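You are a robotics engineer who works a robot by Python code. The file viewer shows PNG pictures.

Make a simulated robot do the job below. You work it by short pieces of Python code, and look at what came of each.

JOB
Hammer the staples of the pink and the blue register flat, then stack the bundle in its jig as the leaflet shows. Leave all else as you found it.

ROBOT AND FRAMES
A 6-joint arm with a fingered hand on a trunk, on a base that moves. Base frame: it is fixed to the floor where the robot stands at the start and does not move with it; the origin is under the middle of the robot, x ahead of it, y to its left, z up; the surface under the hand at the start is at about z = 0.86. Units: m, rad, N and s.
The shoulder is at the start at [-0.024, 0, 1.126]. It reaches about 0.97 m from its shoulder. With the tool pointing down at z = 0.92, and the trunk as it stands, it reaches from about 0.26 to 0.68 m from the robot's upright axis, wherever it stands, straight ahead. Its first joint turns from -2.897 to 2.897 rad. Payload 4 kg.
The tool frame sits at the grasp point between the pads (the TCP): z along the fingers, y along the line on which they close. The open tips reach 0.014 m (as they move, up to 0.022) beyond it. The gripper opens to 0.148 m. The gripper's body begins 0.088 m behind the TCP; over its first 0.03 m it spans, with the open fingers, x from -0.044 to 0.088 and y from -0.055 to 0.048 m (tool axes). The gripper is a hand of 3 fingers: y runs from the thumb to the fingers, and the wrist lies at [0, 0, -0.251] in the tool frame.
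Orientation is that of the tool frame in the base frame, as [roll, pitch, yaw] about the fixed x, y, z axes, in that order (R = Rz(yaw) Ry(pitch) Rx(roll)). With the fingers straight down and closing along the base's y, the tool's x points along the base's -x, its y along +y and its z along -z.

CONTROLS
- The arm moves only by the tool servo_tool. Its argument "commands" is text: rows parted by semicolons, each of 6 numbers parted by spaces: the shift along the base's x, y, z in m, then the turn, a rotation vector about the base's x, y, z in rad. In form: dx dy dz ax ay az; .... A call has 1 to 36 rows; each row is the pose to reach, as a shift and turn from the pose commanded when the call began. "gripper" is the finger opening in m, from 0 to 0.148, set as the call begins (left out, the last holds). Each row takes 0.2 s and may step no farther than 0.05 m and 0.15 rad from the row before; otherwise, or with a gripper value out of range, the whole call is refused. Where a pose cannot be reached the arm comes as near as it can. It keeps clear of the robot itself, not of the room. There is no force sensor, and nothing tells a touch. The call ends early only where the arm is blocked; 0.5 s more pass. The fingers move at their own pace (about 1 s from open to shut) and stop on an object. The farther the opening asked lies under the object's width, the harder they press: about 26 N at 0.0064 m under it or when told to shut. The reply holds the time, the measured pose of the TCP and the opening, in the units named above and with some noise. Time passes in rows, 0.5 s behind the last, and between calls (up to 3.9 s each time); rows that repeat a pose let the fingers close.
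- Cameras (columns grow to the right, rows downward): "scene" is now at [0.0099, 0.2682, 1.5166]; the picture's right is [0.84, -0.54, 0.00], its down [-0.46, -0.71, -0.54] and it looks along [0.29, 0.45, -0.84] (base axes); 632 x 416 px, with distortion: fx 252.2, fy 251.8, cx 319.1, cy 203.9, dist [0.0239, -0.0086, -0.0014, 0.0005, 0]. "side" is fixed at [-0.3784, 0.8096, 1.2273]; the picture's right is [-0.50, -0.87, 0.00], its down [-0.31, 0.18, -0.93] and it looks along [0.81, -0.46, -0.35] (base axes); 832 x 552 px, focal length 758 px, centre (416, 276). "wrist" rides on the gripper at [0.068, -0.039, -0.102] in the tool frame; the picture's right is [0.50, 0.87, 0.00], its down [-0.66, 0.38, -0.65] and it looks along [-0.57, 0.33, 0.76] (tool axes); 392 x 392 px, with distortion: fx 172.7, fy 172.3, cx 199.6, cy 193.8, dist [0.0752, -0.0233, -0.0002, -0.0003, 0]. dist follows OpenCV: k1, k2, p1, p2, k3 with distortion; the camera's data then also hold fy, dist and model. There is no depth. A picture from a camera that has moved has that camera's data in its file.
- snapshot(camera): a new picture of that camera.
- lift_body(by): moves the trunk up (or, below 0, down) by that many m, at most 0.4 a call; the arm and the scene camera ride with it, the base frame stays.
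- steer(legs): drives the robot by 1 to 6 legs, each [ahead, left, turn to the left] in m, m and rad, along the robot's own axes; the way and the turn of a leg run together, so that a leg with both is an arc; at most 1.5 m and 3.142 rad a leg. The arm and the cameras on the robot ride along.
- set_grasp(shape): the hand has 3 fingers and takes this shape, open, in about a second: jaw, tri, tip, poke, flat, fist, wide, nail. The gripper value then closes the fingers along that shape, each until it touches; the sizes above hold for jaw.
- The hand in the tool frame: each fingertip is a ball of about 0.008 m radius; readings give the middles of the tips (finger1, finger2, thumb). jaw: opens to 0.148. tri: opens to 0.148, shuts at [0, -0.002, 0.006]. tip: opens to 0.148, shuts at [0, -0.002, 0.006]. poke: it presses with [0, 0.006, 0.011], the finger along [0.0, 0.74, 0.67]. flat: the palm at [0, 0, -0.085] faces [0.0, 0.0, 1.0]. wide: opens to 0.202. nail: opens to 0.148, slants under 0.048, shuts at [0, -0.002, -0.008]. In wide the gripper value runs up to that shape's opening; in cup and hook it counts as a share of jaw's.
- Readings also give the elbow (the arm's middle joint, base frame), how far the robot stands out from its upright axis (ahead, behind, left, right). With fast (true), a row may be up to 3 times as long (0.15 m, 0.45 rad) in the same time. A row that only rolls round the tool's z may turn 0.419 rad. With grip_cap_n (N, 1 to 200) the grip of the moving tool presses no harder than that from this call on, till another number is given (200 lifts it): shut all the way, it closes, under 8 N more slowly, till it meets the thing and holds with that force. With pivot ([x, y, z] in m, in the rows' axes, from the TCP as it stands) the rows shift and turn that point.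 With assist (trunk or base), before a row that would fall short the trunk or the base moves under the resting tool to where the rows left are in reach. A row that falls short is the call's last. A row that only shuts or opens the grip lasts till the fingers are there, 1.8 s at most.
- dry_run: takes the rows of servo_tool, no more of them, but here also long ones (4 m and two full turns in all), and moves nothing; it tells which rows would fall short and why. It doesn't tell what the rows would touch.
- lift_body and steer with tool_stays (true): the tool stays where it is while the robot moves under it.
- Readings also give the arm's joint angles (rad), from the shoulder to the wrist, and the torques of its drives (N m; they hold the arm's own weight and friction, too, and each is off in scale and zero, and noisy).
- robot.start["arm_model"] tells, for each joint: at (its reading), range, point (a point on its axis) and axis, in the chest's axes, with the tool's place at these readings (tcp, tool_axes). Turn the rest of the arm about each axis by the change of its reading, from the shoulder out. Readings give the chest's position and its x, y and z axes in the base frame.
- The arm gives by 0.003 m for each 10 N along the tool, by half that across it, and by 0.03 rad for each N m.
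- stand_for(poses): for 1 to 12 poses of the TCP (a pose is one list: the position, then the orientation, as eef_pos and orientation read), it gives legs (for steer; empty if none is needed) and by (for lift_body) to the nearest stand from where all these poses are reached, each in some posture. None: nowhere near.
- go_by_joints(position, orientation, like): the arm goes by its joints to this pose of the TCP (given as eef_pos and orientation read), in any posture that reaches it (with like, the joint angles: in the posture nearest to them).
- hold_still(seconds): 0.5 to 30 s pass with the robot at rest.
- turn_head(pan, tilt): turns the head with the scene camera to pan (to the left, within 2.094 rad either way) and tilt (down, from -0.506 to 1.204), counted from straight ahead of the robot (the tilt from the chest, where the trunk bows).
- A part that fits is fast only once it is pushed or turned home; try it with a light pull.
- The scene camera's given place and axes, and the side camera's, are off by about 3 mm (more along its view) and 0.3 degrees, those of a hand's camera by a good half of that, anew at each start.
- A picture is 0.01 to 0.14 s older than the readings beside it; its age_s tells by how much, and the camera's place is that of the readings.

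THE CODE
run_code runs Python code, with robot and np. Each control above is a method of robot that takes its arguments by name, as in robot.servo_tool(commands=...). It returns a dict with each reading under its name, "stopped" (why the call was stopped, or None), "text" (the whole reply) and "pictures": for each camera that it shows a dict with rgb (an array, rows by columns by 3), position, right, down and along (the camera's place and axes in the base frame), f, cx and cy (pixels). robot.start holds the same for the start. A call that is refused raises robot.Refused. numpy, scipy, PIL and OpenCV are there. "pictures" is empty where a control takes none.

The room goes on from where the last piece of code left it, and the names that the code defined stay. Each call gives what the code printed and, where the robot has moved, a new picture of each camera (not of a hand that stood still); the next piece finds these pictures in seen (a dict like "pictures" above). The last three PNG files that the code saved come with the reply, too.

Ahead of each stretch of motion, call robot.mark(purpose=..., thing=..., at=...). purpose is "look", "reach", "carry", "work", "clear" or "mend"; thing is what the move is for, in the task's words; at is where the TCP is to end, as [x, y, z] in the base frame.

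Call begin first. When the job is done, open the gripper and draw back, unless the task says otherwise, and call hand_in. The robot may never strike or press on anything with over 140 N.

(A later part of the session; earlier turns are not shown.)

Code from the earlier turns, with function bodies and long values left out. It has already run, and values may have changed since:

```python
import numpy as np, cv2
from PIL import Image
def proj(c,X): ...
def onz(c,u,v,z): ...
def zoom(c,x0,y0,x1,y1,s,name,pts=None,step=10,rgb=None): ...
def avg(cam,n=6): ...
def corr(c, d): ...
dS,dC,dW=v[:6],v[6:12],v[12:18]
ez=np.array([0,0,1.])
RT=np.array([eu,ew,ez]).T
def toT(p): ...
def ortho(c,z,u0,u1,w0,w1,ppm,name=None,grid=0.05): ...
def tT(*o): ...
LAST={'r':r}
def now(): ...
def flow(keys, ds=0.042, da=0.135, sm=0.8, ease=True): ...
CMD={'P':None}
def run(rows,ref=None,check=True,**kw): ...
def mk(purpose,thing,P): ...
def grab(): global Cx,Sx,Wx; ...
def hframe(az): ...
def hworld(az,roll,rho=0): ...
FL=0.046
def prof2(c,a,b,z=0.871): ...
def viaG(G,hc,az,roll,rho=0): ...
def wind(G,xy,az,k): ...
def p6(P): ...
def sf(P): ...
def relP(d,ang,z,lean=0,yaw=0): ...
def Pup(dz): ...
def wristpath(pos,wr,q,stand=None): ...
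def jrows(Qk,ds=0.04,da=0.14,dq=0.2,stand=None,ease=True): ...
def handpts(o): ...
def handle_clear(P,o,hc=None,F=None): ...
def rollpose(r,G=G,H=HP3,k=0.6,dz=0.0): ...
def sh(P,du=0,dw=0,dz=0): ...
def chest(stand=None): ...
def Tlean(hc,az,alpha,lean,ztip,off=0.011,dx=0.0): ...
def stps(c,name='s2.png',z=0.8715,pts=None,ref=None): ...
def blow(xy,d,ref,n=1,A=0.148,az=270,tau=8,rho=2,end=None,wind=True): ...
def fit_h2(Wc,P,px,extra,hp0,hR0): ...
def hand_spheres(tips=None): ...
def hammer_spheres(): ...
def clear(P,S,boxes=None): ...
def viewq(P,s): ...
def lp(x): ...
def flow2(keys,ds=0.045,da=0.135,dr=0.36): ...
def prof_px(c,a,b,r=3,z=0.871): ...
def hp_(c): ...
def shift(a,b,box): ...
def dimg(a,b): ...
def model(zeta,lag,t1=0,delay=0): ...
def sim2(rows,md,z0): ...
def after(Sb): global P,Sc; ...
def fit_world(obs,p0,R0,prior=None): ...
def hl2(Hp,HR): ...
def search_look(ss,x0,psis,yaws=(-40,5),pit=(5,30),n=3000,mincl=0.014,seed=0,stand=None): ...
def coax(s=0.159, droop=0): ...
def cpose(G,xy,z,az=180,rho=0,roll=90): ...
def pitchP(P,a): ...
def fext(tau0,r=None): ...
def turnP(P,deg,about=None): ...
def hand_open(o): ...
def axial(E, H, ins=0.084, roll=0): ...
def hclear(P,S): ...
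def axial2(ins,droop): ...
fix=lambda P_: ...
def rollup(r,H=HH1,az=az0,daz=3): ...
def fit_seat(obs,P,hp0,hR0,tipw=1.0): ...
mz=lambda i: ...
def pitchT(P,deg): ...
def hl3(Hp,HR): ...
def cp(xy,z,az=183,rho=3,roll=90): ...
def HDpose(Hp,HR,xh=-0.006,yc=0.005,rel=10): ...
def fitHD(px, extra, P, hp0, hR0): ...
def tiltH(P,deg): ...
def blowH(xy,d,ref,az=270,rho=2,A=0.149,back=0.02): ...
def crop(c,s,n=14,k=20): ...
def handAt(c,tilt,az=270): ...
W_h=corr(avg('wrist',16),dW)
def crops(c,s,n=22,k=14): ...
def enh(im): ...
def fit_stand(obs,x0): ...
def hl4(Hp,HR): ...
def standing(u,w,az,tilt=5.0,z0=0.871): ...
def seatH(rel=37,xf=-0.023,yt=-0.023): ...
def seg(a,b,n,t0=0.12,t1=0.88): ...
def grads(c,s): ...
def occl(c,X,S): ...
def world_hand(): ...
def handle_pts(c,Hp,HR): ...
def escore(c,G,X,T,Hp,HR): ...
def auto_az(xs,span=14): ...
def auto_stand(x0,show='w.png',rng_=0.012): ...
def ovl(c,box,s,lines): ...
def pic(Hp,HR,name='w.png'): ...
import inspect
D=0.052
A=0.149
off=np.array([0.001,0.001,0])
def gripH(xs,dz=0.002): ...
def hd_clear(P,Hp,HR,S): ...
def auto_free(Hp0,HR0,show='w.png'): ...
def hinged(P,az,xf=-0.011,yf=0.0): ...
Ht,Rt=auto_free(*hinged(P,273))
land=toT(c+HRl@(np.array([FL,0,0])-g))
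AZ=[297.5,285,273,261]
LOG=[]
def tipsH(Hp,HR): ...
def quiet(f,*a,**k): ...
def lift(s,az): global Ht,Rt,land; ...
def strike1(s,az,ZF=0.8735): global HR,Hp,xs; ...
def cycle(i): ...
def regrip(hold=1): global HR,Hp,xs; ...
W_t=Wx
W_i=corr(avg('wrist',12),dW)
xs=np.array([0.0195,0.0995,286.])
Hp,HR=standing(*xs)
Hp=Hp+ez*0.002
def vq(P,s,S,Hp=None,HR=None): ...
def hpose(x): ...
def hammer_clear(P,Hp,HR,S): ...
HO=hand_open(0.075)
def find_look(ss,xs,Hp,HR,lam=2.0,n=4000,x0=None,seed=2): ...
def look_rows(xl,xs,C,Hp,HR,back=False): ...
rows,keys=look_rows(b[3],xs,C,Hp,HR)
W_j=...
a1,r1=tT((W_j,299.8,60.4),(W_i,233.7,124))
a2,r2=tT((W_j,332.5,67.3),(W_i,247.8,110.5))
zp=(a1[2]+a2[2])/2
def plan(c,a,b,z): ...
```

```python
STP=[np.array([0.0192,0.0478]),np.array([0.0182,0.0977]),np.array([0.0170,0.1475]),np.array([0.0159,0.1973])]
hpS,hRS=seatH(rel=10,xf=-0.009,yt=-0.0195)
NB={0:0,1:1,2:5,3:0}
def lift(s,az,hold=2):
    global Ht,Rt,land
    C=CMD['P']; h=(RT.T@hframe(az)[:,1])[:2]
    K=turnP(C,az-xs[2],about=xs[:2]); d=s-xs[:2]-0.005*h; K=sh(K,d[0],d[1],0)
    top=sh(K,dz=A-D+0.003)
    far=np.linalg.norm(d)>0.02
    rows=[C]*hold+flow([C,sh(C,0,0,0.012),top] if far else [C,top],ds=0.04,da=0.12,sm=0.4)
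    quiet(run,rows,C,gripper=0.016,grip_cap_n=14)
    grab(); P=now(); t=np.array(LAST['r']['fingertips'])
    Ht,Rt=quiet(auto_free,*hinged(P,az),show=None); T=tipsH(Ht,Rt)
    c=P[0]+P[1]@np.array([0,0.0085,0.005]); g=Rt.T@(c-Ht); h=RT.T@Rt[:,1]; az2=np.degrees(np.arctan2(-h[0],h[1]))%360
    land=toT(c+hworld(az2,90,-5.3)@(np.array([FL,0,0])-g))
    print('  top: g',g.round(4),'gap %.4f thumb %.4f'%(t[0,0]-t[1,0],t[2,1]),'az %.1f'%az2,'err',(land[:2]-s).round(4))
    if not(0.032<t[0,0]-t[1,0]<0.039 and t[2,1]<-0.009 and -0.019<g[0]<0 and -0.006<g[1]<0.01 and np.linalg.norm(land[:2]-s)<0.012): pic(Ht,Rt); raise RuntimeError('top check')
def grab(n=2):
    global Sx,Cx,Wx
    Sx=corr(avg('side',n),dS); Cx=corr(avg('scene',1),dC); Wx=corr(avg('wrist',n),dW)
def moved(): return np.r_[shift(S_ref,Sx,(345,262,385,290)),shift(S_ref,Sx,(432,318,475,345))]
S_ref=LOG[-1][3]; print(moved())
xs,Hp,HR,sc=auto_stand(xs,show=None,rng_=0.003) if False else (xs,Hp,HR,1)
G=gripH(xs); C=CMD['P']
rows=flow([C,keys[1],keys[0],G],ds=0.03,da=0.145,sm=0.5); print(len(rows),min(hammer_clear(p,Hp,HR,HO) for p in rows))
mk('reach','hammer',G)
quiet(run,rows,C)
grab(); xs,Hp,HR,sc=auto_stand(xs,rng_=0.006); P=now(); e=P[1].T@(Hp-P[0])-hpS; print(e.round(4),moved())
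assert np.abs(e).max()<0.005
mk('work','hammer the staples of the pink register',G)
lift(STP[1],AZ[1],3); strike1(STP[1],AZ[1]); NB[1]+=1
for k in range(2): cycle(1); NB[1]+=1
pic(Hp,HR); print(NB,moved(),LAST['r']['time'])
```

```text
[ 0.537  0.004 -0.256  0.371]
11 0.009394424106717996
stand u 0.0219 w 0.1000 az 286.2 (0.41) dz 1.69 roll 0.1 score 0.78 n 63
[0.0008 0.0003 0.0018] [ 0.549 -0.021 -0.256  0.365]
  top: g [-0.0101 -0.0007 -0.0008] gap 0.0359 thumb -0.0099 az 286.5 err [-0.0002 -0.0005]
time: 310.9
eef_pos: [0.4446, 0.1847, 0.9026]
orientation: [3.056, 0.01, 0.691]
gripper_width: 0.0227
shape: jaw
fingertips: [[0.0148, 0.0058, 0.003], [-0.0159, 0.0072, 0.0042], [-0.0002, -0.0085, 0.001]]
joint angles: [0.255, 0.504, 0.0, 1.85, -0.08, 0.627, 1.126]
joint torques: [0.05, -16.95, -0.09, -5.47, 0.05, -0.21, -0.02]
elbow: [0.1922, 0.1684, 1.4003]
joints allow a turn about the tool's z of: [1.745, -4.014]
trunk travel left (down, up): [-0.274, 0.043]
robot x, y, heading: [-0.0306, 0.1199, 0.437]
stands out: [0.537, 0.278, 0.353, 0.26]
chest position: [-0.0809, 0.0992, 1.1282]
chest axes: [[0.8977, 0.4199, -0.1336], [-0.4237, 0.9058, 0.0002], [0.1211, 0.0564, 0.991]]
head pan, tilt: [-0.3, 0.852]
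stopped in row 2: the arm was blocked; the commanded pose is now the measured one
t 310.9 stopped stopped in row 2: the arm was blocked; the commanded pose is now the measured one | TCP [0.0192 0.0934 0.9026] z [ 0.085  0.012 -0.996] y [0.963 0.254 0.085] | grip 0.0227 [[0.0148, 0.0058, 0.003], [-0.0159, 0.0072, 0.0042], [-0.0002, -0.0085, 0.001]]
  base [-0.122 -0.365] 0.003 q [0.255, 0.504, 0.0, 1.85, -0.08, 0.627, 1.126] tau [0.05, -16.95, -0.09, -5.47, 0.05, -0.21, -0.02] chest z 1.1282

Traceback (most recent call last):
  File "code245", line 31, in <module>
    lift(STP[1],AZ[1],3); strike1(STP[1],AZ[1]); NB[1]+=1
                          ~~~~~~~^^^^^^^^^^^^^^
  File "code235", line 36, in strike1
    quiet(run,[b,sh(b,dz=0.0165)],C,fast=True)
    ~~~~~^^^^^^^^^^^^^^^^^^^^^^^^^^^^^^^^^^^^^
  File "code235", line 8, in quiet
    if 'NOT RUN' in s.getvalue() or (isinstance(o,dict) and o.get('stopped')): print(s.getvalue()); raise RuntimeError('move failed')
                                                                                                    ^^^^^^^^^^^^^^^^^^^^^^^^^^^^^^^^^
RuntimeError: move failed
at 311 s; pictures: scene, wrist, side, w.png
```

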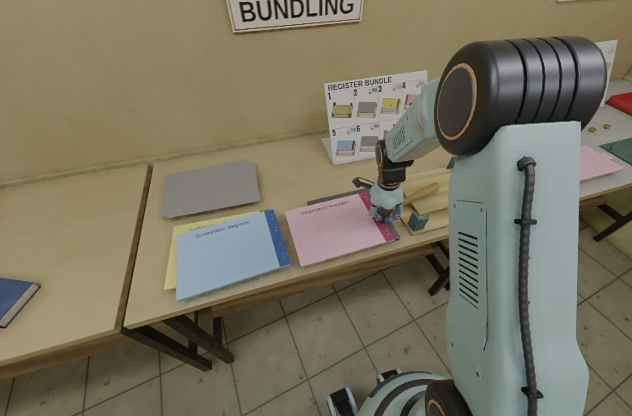

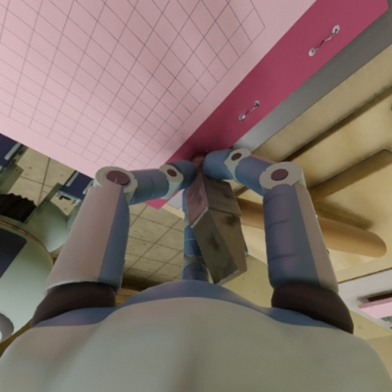

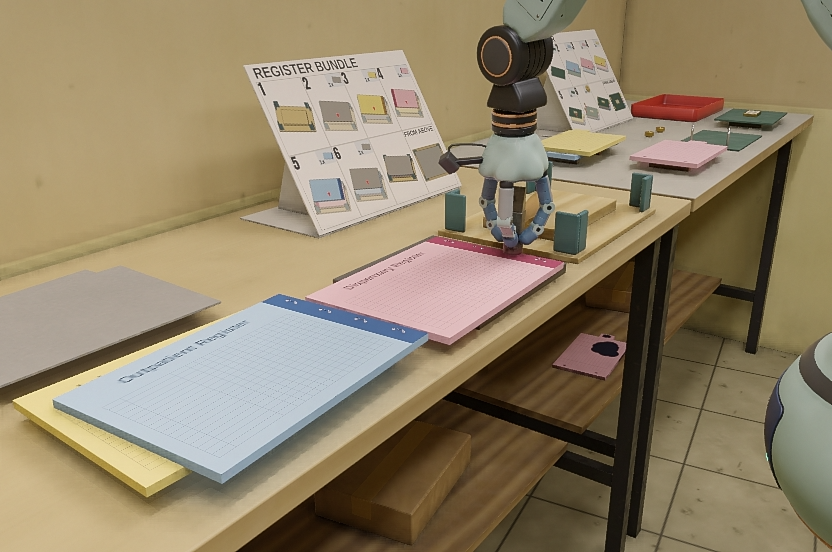

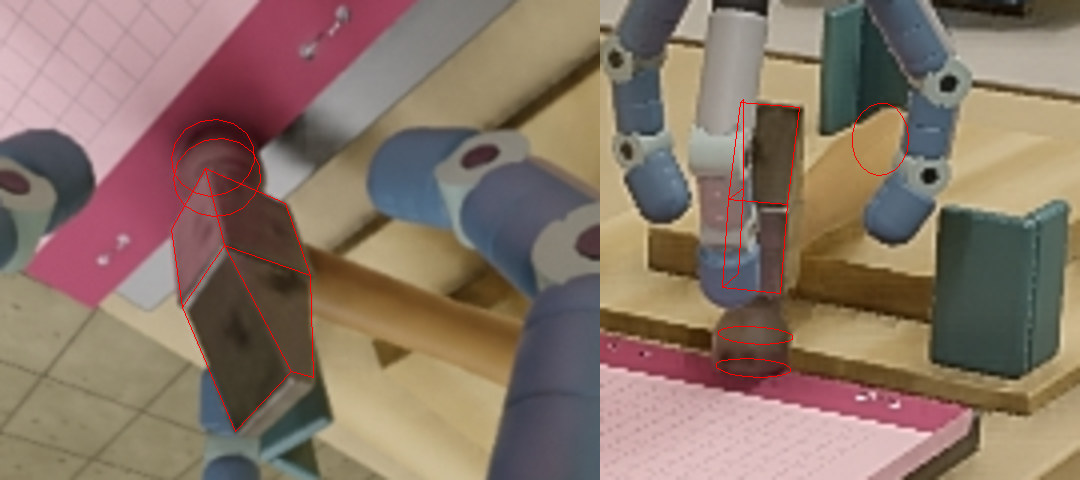

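```python
NB[1]+=1; CMD['P']=(now()[0]+RT@off,gripH(xs)[1])
CMD['P']=now()
grab(); xs,Hp,HR,sc=auto_stand([0.021,0.098,286],show=None,rng_=0.009); print(moved())
hpS,hRS=seatH(rel=10,xf=-0.011,yt=-0.0195)
ZB=0.8875; ZE=0.9035
def lift(s,az,hold=2):
    global Ht,Rt,land
    C=CMD['P']; h=(RT.T@hframe(az)[:,1])[:2]
    K=turnP(C,az-xs[2],about=xs[:2]); d=s-xs[:2]-0.005*h; K=sh(K,d[0],d[1],0)
    top=sh(K,dz=ZB+0.149-K[0][2])
    far=np.linalg.norm(d)>0.02
    rows=[C]*hold+flow([C,sh(C,0,0,0.012),top] if far else [C,top],ds=0.04,da=0.12,sm=0.4)
    quiet(run,rows,C,gripper=0.016,grip_cap_n=14)
    grab(); P=now(); t=np.array(LAST['r']['fingertips'])
    Ht,Rt=quiet(auto_free,*hinged(P,az),show=None)
    c=P[0]+P[1]@np.array([0,0.0085,0.005]); g=Rt.T@(c-Ht); h=RT.T@Rt[:,1]; az2=np.degrees(np.arctan2(-h[0],h[1]))%360
    land=toT(c+hworld(az2,90,-5.3)@(np.array([FL,0,0])-g))
    print('  top: g',g.round(4),'gap %.4f thumb %.4f'%(t[0,0]-t[1,0],t[2,1]),'az %.1f'%az2,'err',(land[:2]-s).round(4))
    if not(0.032<t[0,0]-t[1,0]<0.039 and t[2,1]<-0.008 and -0.020<g[0]<0 and -0.006<g[1]<0.01 and np.linalg.norm(land[:2]-s)<0.012): pic(Ht,Rt); raise RuntimeError('top check')
def strike1(s,az):
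    global xs,Hp,HR
    C=CMD['P']; e=s-land[:2]
    b=sh(C,e[0],e[1],-np.sqrt(0.1495**2-e@e))
    quiet(run,[b,sh(b,dz=ZE-b[0][2])],C,fast=True)
    grab(); xs,Hp,HR,sc=quiet(auto_stand,[s[0]+0.002,s[1],az],show=None,rng_=0.009)
    print('  blow at',(xs[:2]-s).round(4),'sc %.2f'%sc,'slide to',tipsH(Hp,HR)[:,0].round(4),'TCP %.4f'%now()[0][2])
    if sc<0.6: pic(Hp,HR); raise RuntimeError('stand check')
def cycle(i):
    regrip(); lift(STP[i],AZ[i]); NB[i]+=1; strike1(STP[i],AZ[i])
for k in range(2): cycle(1)
pic(Hp,HR); print(NB,moved(),LAST['r']['time'])
```

```text
stand u 0.0199 w 0.0964 az 285.8 (1.07) dz 2.09 roll 0.8 score 0.67 n 54
[ 0.431 -0.012 -0.364  0.319]
stand u 0.0235 w 0.0926 az 285.8 (0.38) dz 2.07 roll -0.1 score 0.74 n 65
Traceback (most recent call last):
  File "code246", line 30, in <module>
    for k in range(2): cycle(1)
                       ~~~~~^^^
  File "code246", line 29, in cycle
    regrip(); lift(STP[i],AZ[i]); NB[i]+=1; strike1(STP[i],AZ[i])
    ~~~~~~^^
  File "code236", line 8, in regrip
    if sc<0.6 or np.abs(e).max()>0.005: pic(Hp,HR); raise RuntimeError('seat off %s %.2f'%(e.round(4),sc))
                                                    ^^^^^^^^^^^^^^^^^^^^^^^^^^^^^^^^^^^^^^^^^^^^^^^^^^^^^^
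RuntimeError: seat off [-0.0074  0.0008  0.0003] 0.74
at 313 s; pictures: scene, wrist, side, w.png
```

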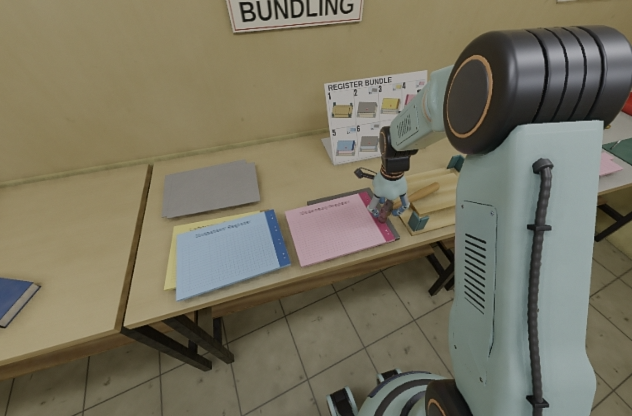

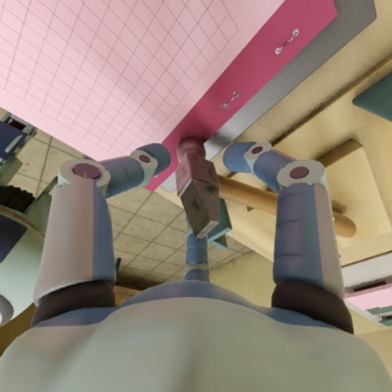

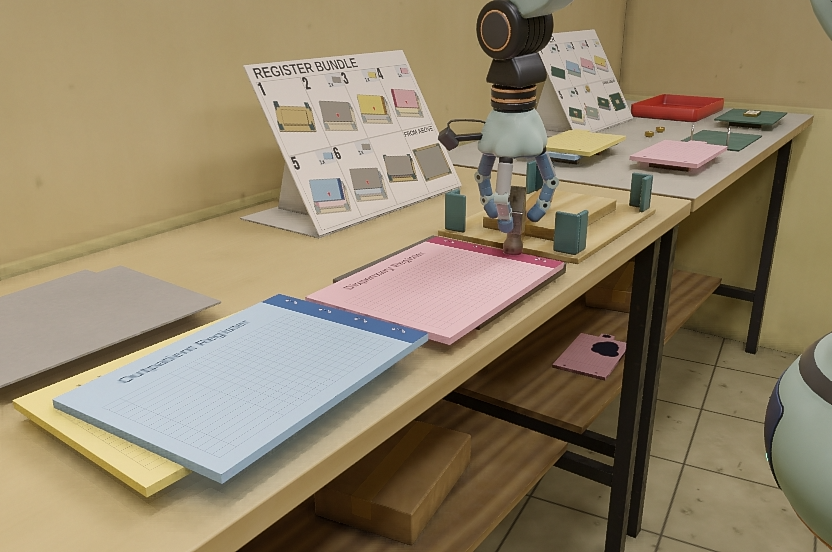

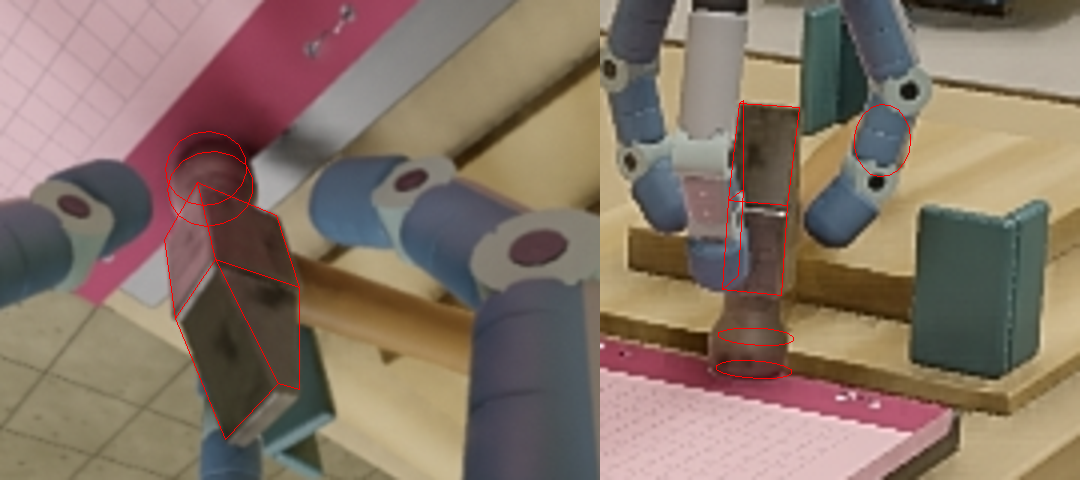

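```python
def by_tips(az):
    P=now(); T=np.array([toT(P[0]+P[1]@np.array(t)) for t in LAST['r']['fingertips']]); h=(RT.T@hframe(az)[:,1])[:2]; n=np.array([-h[1],h[0]])
    c=h*(T[2,:2]@h+0.017-0.0023+0.0012)+n*((T[0,:2]+T[1,:2])@n/2)
    return np.array([c[0],c[1],az])
def regrip(hold=1):
    global xs,Hp,HR
    for it in range(2):
        C=CMD['P']; G=gripH(xs)
        quiet(run,[C]*hold+flow([C,G],ds=0.024,da=0.12,sm=0,ease=False),C,gripper=0.046); hold=0
        x0=xs.copy(); grab(); xs,Hp,HR,sc=quiet(auto_stand,xs,show=None,rng_=0.009)
        P=now(); e=P[1].T@(Hp-P[0])-hpS; LOG.append(('stand',xs.copy(),toT(Hp)[2],Sx,Wx))
        print('stand',xs.round(4),'sc %.2f'%sc,'seat err',e.round(4),'z %.4f'%toT(Hp)[2])
        if sc<0.6: break
        if np.abs(e).max()<0.0048: return
    pic(Hp,HR); raise RuntimeError('seat off %s %.2f'%(e.round(4),sc))
def strike1(s,az):
    global xs,Hp,HR
    C=CMD['P']; e=s-land[:2]
    b=sh(C,e[0],e[1],-np.sqrt(0.1495**2-e@e))
    quiet(run,[b,sh(b,dz=ZE-b[0][2])],C,fast=True)
    xs=by_tips(az); Hp,HR=standing(*xs); t=np.array(LAST['r']['fingertips'])
    print('  blow at',(xs[:2]-s).round(4),'TCP-cmd',(RT.T@(now()[0]-CMD['P'][0])).round(4),'gap %.4f thumb %.4f'%(t[0,0]-t[1,0],t[2,1]))
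    if not(0.029<t[0,0]-t[1,0]<0.038 and t[2,1]<-0.006 and t[0,1]<0.0095): grab(); pic(Hp,HR); raise RuntimeError('stand check')
regrip(0); lift(STP[1],AZ[1]); NB[1]+=1; strike1(STP[1],AZ[1])
cycle(1)
grab(); pic(Hp,HR); print(NB,moved(),LAST['r']['time'])
```

```text
stand [  0.022    0.0917 288.    ] sc 0.77 seat err [-0.0014 -0.0015  0.0002] z 0.9207
  top: g [-0.0154  0.0007 -0.0017] gap 0.0346 thumb -0.0109 az 284.6 err [0.0039 0.0022]
  blow at [0.0072 0.0034] TCP-cmd [-0.0001  0.0024  0.0006] gap 0.0297 thumb -0.0066
stand [  0.0219   0.0984 286.    ] sc 0.74 seat err [-0.0032 -0.0043 -0.001 ] z 0.9193
  top: g [-0.0174 -0.0014 -0.0006] gap 0.0350 thumb -0.0108 az 284.7 err [0.0066 0.0036]
  blow at [0.0048 0.0025] TCP-cmd [-0.0009  0.001   0.0015] gap 0.0301 thumb -0.0074
{0: 0, 1: 4, 2: 5, 3: 0} [ 0.624  0.021 -1.108  0.797] 321.3
at 321 s; pictures: scene, wrist, side, w.png
```

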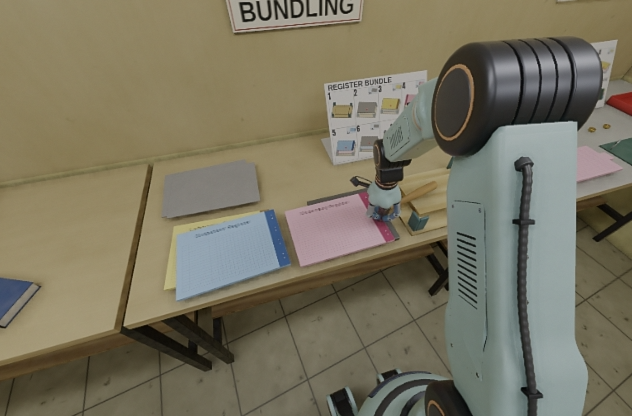

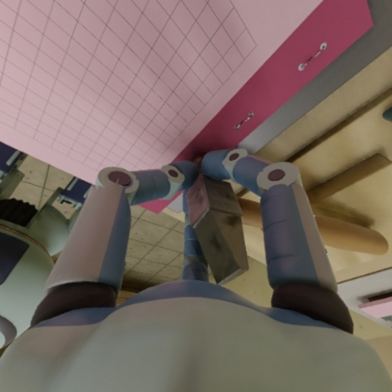

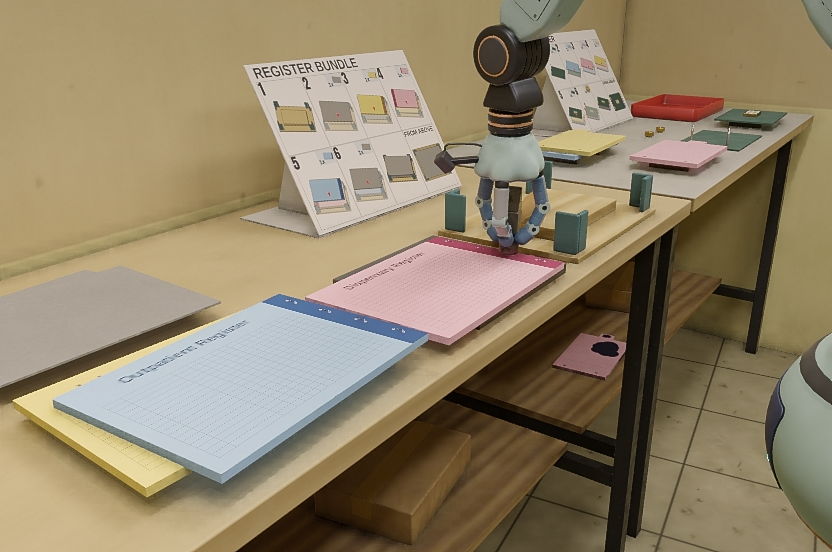

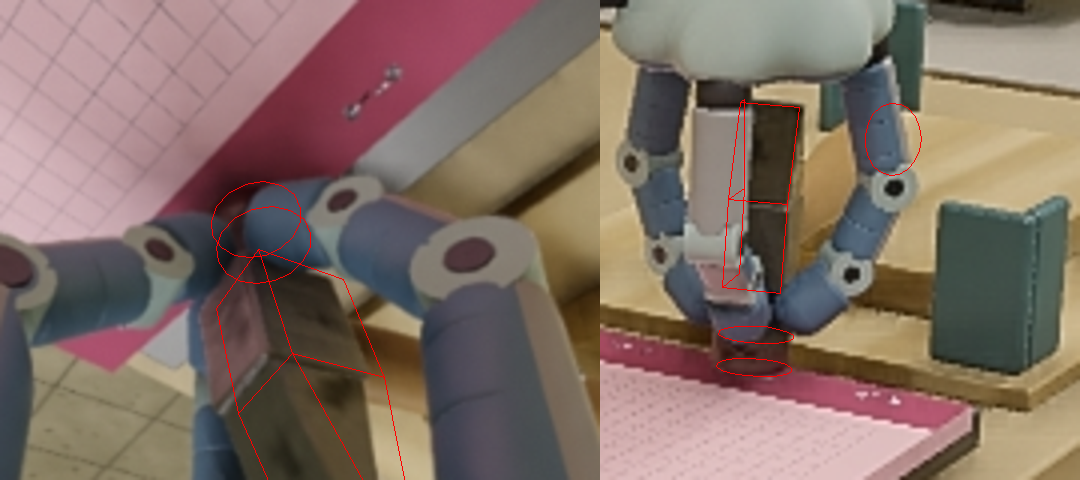

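```python
def by_tips(az):
    P=now(); T=np.array([toT(P[0]+P[1]@np.array(t)) for t in LAST['r']['fingertips']]); h=(RT.T@hframe(az)[:,1])[:2]; n=np.array([-h[1],h[0]])
    c=h*(T[2,:2]@h+0.0133)+n*((T[0,:2]+T[1,:2])@n/2-0.0015)
    return np.array([c[0],c[1],az])
src=inspect.getsource(lift).replace("K=turnP(C,az-xs[2],about=xs[:2]); d=s-xs[:2]-0.005*h; K=sh(K,d[0],d[1],0)","K=gripH([*(s-0.0075*h),az]); d=s-xs[:2]")
exec(compile(src,'lift2','exec')); SRC_LIFT=src
xs=by_tips(AZ[1])
for k in range(3): cycle(1)
grab(); pic(Hp,HR); print(NB,moved(),LAST['r']['time'])
```

```text
stand [  0.0201   0.0988 289.3333] sc 0.72 seat err [-0.0004 -0.0002  0.0007] z 0.9195
  top: g [-0.0123  0.0004  0.0016] gap 0.0342 thumb -0.0109 az 285.7 err [-0.0025  0.0014]
  blow at [ 0.0056 -0.003 ] TCP-cmd [-0.0004 -0.0001  0.0014] gap 0.0316 thumb -0.0084
stand [  0.021    0.0954 287.75  ] sc 0.76 seat err [-0.0002 -0.0013  0.0003] z 0.9200
  top: g [-0.0139  0.     -0.    ] gap 0.0341 thumb -0.0123 az 285.6 err [-0.0021  0.0005]
  blow at [ 0.0074 -0.0033] TCP-cmd [ 0.0017 -0.001   0.0009] gap 0.0309 thumb -0.0084
stand [  0.0226   0.0966 290.5   ] sc 0.74 seat err [ 0.0021 -0.0028 -0.0008] z 0.9208
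  top: g [-0.0167  0.0018  0.0009] gap 0.0340 thumb -0.0138 az 285.1 err [-0.0011  0.0027]
  blow at [ 0.0015 -0.0024] TCP-cmd [-0.0003  0.0006  0.0006] gap 0.0305 thumb -0.0107
{0: 0, 1: 7, 2: 5, 3: 0} [ 0.188  0.045 -1.322  0.603] 336.3
at 336 s; pictures: scene, wrist, side, w.png
```

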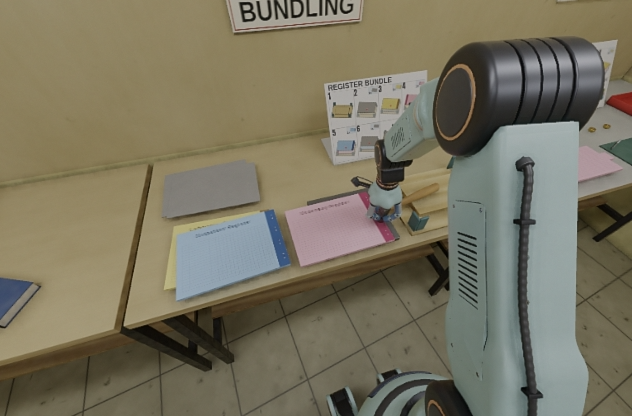

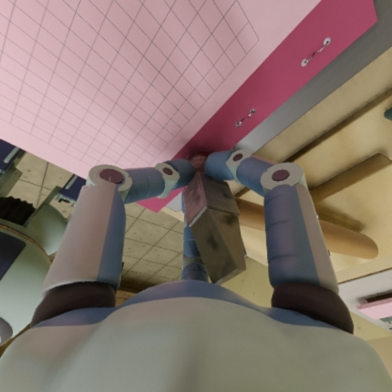

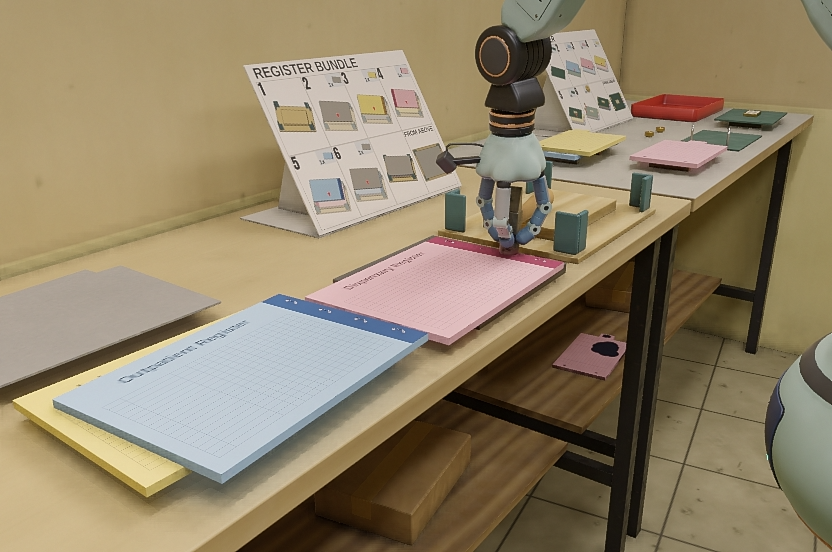

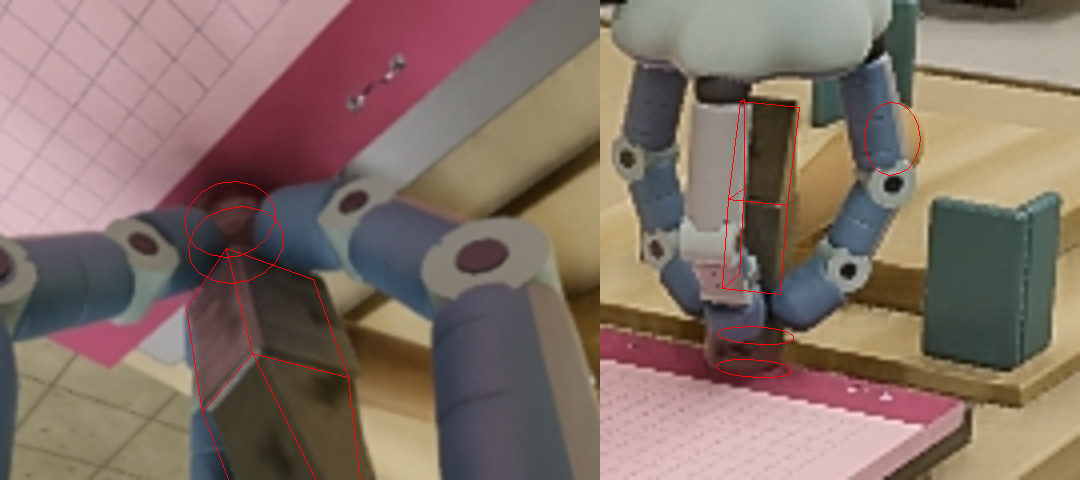

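```python
AZ[0]=299.
mk('work','hammer the staples of the pink register',gripH([STP[0][0],STP[0][1],AZ[0]]))
cycle(0); grab(); W_k=corr(avg('wrist',8),dW); pic(Hp,HR,'w0.png')
Image.fromarray(np.concatenate([crop(W_k,STP[1],18,16),crop(W_i,STP[2],18,16)],1)).save('a.png')
regrip(); pic(Hp,HR); print(NB,moved(),LAST['r']['time'])
```

```text
stand [  0.0176   0.0954 287.    ] sc 0.74 seat err [-0.0021 -0.0015  0.0003] z 0.9196
  top: g [-0.014   0.004   0.0017] gap 0.0348 thumb -0.0136 az 298.4 err [-0.0049  0.0005]
time: 341.5
eef_pos: [0.4023, 0.1643, 0.9041]
orientation: [3.058, 0.012, 0.944]
gripper_width: 0.0252
shape: jaw
fingertips: [[0.0145, 0.0048, 0.003], [-0.0163, 0.0062, 0.0025], [0.0002, -0.0108, 0.0023]]
joint angles: [0.291, 0.419, 0.0, 2.028, -0.058, 0.517, 0.827]
joint torques: [-0.03, -15.22, -0.23, -5.55, -0.03, -0.35, 0.02]
elbow: [0.1682, 0.1552, 1.4202]
joints allow a turn about the tool's z of: [2.094, -3.84]
trunk travel left (down, up): [-0.274, 0.043]
robot x, y, heading: [-0.0306, 0.1199, 0.437]
stands out: [0.471, 0.279, 0.353, 0.26]
chest position: [-0.0805, 0.1001, 1.1281]
chest axes: [[0.8977, 0.4199, -0.1334], [-0.4237, 0.9058, 0.0002], [0.1209, 0.0564, 0.9911]]
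head pan, tilt: [-0.3, 0.852]
stopped in row 2: the arm was blocked; the commanded pose is now the measured one
t 341.5 stopped stopped in row 2: the arm was blocked; the commanded pose is now the measured one | TCP [0.02   0.0465 0.9041] z [ 0.079  0.03  -0.996] y [0.869 0.488 0.083] | grip 0.0252 [[0.0145, 0.0048, 0.003], [-0.0163, 0.0062, 0.0025], [0.0002, -0.0108, 0.0023]]
  base [-0.122 -0.365] 0.003 q [0.291, 0.419, 0.0, 2.028, -0.058, 0.517, 0.827] tau [-0.03, -15.22, -0.23, -5.55, -0.03, -0.35, 0.02] chest z 1.1281

Traceback (most recent call last):
  File "code249", line 3, in <module>
    cycle(0); grab(); W_k=corr(avg('wrist',8),dW); pic(Hp,HR,'w0.png')
    ~~~~~^^^
  File "code246", line 29, in cycle
    regrip(); lift(STP[i],AZ[i]); NB[i]+=1; strike1(STP[i],AZ[i])
                                            ~~~~~~~^^^^^^^^^^^^^^
  File "code247", line 20, in strike1
    quiet(run,[b,sh(b,dz=ZE-b[0][2])],C,fast=True)
    ~~~~~^^^^^^^^^^^^^^^^^^^^^^^^^^^^^^^^^^^^^^^^^
  File "code235", line 8, in quiet
    if 'NOT RUN' in s.getvalue() or (isinstance(o,dict) and o.get('stopped')): print(s.getvalue()); raise RuntimeError('move failed')
                                                                                                    ^^^^^^^^^^^^^^^^^^^^^^^^^^^^^^^^^
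RuntimeError: move failed
at 342 s; pictures: scene, wrist, side
```

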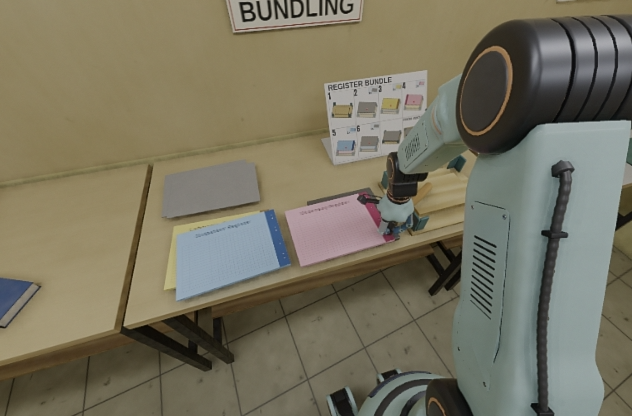

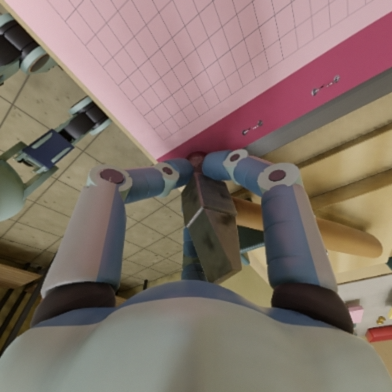

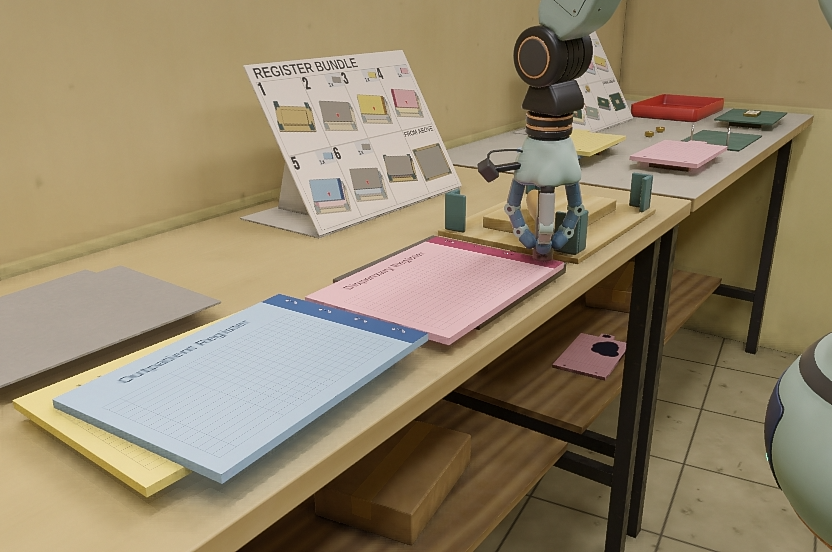

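```python
CMD['P']=now(); xs=by_tips(AZ[0]); print(xs)
grab(); W_k=corr(avg('wrist',8),dW)
Image.fromarray(np.concatenate([crop(W_k,STP[1],18,16),crop(W_i,STP[2],18,16)],1)).save('a.png')
ZB=0.895; ZE=0.909
cycle(0); grab(); Hf,Rf=auto_free(Hp+ez*0.003,HR); print(NB,moved(),LAST['r']['time'],now()[0][2],LAST['r']['joint torques'])
```

```text
[  0.02353406   0.04570831 299.        ]
stand [  0.021    0.0446 300.75  ] sc 0.74 seat err [ 0.0008 -0.0038 -0.0043] z 0.9219
  top: g [-0.0115  0.0033  0.0018] gap 0.0354 thumb -0.0123 az 300.2 err [-0.002  -0.0004]
  blow at [0.0058 0.0013] TCP-cmd [ 0.0012  0.0008 -0.0034] gap 0.0308 thumb -0.0092
free [-1.5 -3.7 -2.9 -0.6  1.8 -3.5] score 0.70 tips [array([ 0.0202,  0.0024, -0.0133]), array([0.02  , 0.0037, 0.0175]), array([ 0.0214, -0.0114,  0.0019])] face [0.0188 0.0506 0.8771] end [0.235 0.17  0.895]
{0: 2, 1: 7, 2: 5, 3: 0} [-0.798  0.129 -0.893 -0.05 ] 347.0 0.9056 [1.01, -17.17, -0.3, -6.22, -0.19, -0.13, 0.05]
at 347 s; pictures: scene, wrist, side, a.png, w.png
```

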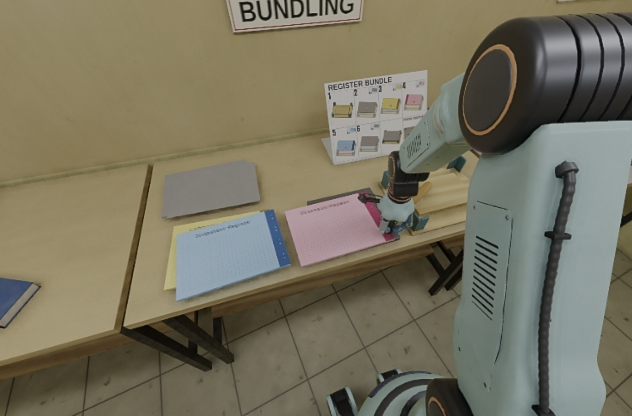

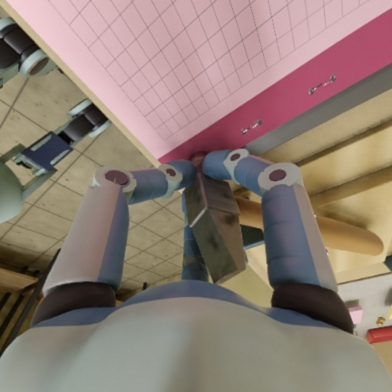

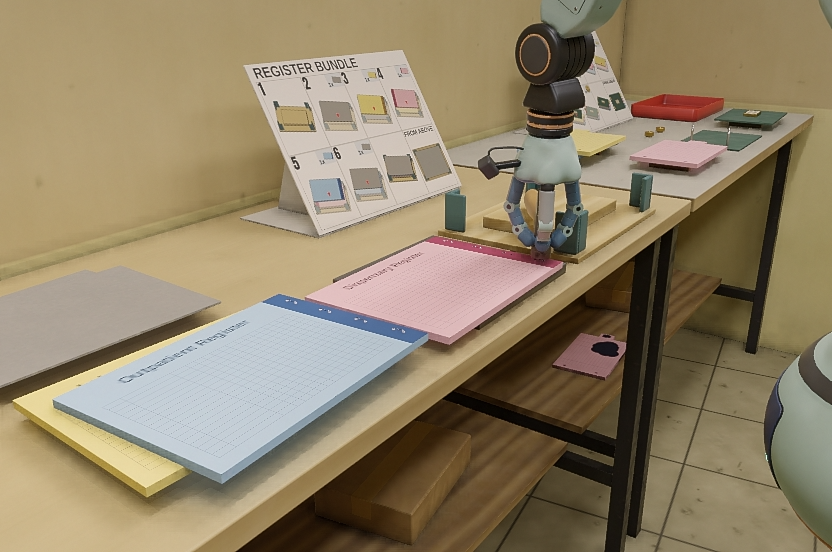

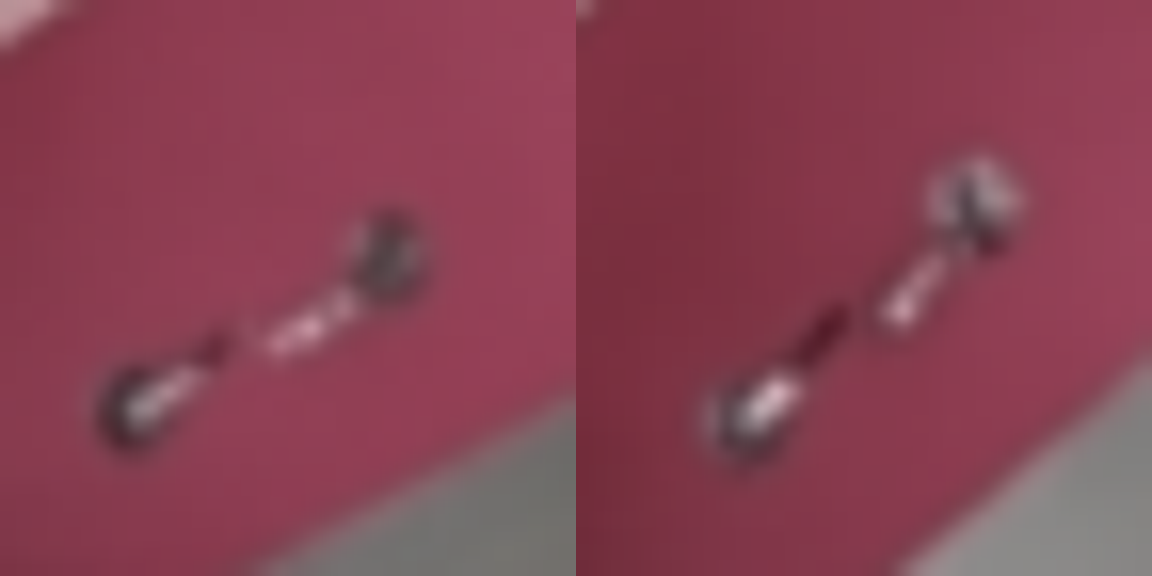

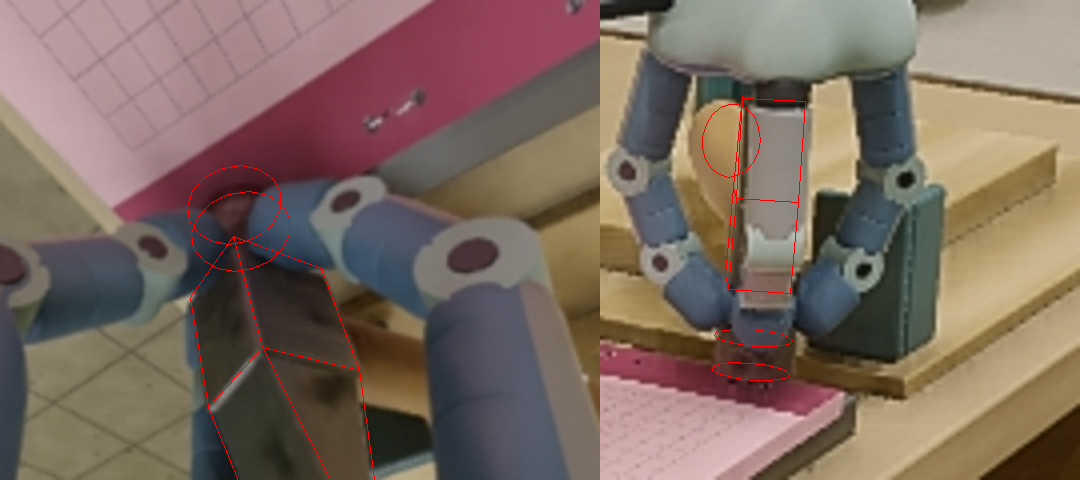

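```python
ZE=0.9055; TOPS=[]
def cycle(i):
    regrip(); lift(STP[i],AZ[i]); TOPS.append((i,NB[i],Wx,Sx)); NB[i]+=1; strike1(STP[i],AZ[i])
def strip_tops(T,name='a.png',z=0.875):
    ims=[np.concatenate([np.array(ortho(t[2],z,STP[t[0]][0]-0.008,STP[t[0]][0]+0.008,STP[t[0]][1]-0.014,STP[t[0]][1]+0.014,10000,grid=None))[:280,:160]],0) for t in T]
    Image.fromarray(np.concatenate(ims,1)).save(name)
for k in range(5): cycle(0)
grab(); pic(Hp,HR); strip_tops(TOPS); print(NB,moved(),LAST['r']['time'])
```

```text
stand [  0.0219   0.0506 301.    ] sc 0.78 seat err [ 0.0011 -0.0024 -0.0005] z 0.9203
  top: g [-0.012   0.0022  0.0024] gap 0.0337 thumb -0.0110 az 300.0 err [-0.0036  0.0005]
  blow at [ 0.005  -0.0002] TCP-cmd [-0.0014  0.0003 -0.0016] gap 0.0295 thumb -0.0092
stand [  0.0222   0.0475 300.5   ] sc 0.77 seat err [-0.     -0.0013 -0.0047] z 0.9203
  top: g [-0.0147  0.0037  0.0026] gap 0.0351 thumb -0.0142 az 299.3 err [-0.0027  0.0003]
  blow at [ 0.0036 -0.0028] TCP-cmd [-0.001  -0.0014 -0.0019] gap 0.0320 thumb -0.0104
stand [  0.0203   0.0465 300.75  ] sc 0.79 seat err [ 0.0015 -0.0019 -0.0038] z 0.9214
  top: g [-0.013   0.0039  0.0022] gap 0.0337 thumb -0.0128 az 299.4 err [-0.0039  0.0012]
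  blow at [ 0.0031 -0.0012] TCP-cmd [-0.0034  0.0006  0.0001] gap 0.0307 thumb -0.0095
stand [  0.0182   0.0467 300.5   ] sc 0.79 seat err [-0.0017 -0.0027  0.0009] z 0.9197
  top: g [-0.0123  0.0038  0.0013] gap 0.0343 thumb -0.0105 az 298.8 err [-0.005   0.0006]
  blow at [ 0.0081 -0.0021] TCP-cmd [-0.001   0.0003 -0.001 ] gap 0.0304 thumb -0.0087
stand [  0.0229   0.0468 301.5   ] sc 0.79 seat err [ 0.0026 -0.0048 -0.004 ] z 0.9219
  top: g [-0.014   0.0032  0.0025] gap 0.0345 thumb -0.0126 az 299.8 err [-0.0042  0.0006]
  blow at [ 0.0081 -0.0016] TCP-cmd [ 0.0025 -0.0005 -0.0022] gap 0.0301 thumb -0.0106
{0: 7, 1: 7, 2: 5, 3: 0} [-0.376  0.067 -1.725  0.353] 371.8
at 372 s; pictures: scene, wrist, side, w.png, a.png
```

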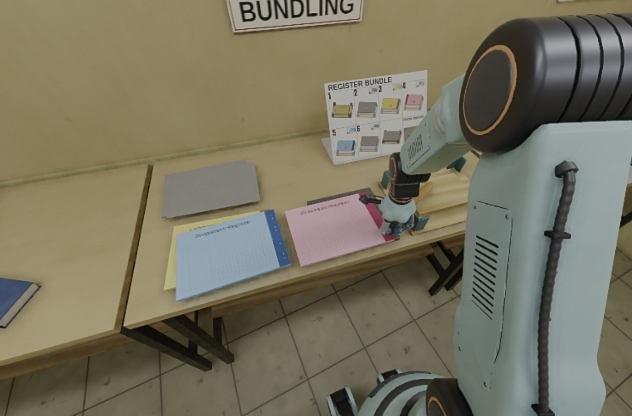

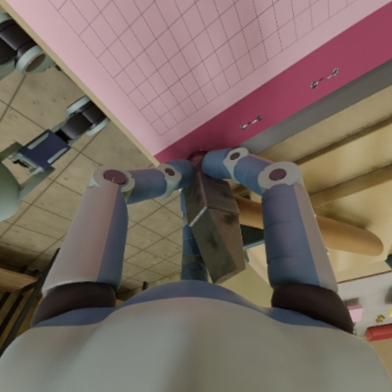

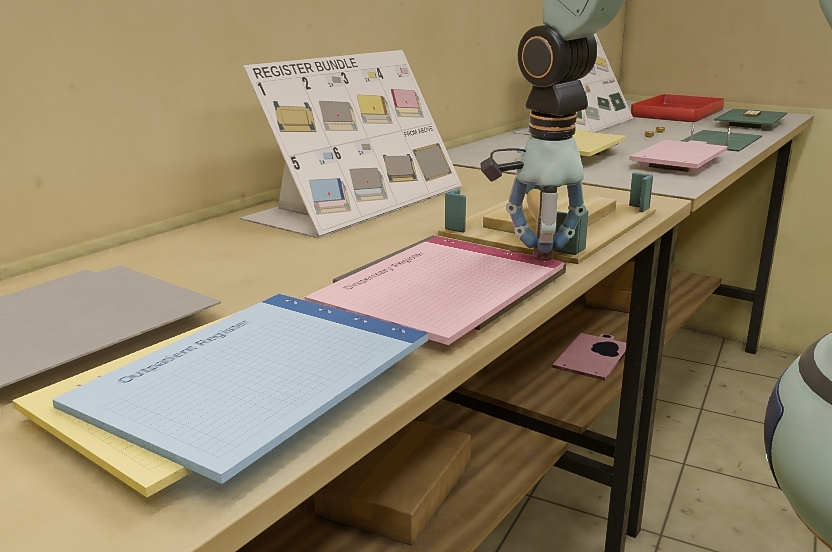

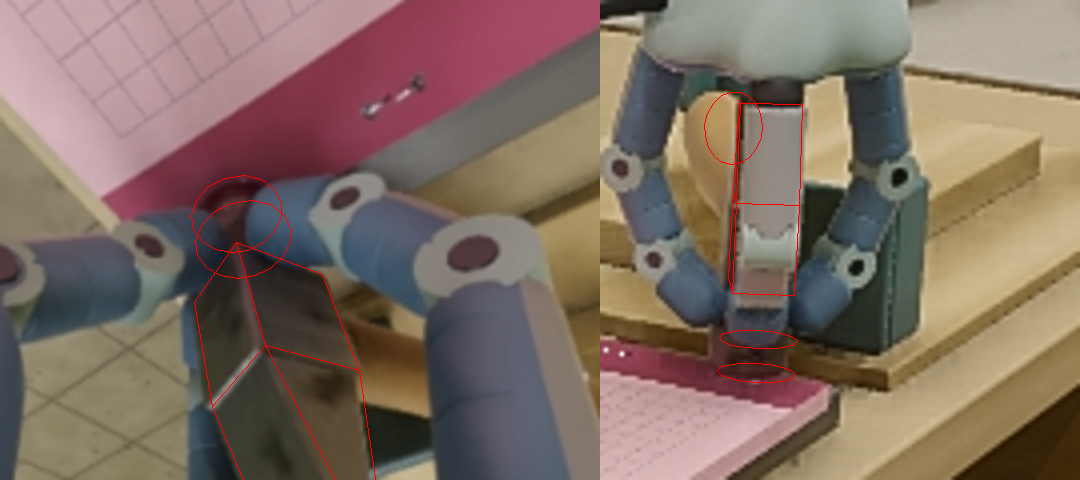

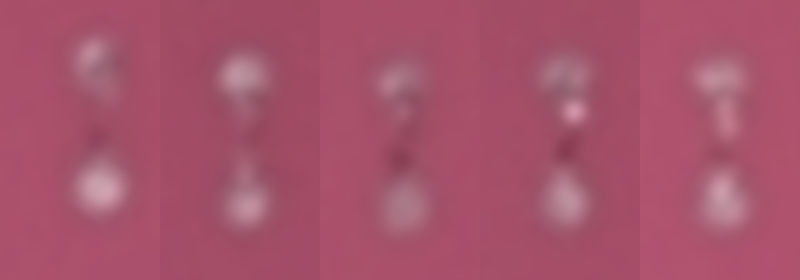

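```python
strip_tops([(i,0,TOPS[-1][2]) for i in range(4)]+[(i,0,W_t) for i in range(4)])
stps(corr(avg('side',8),dS),ref=TOPS[-1][3],z=0.8735)
```

```text
at 372 s; pictures: a.png, s2.png
```

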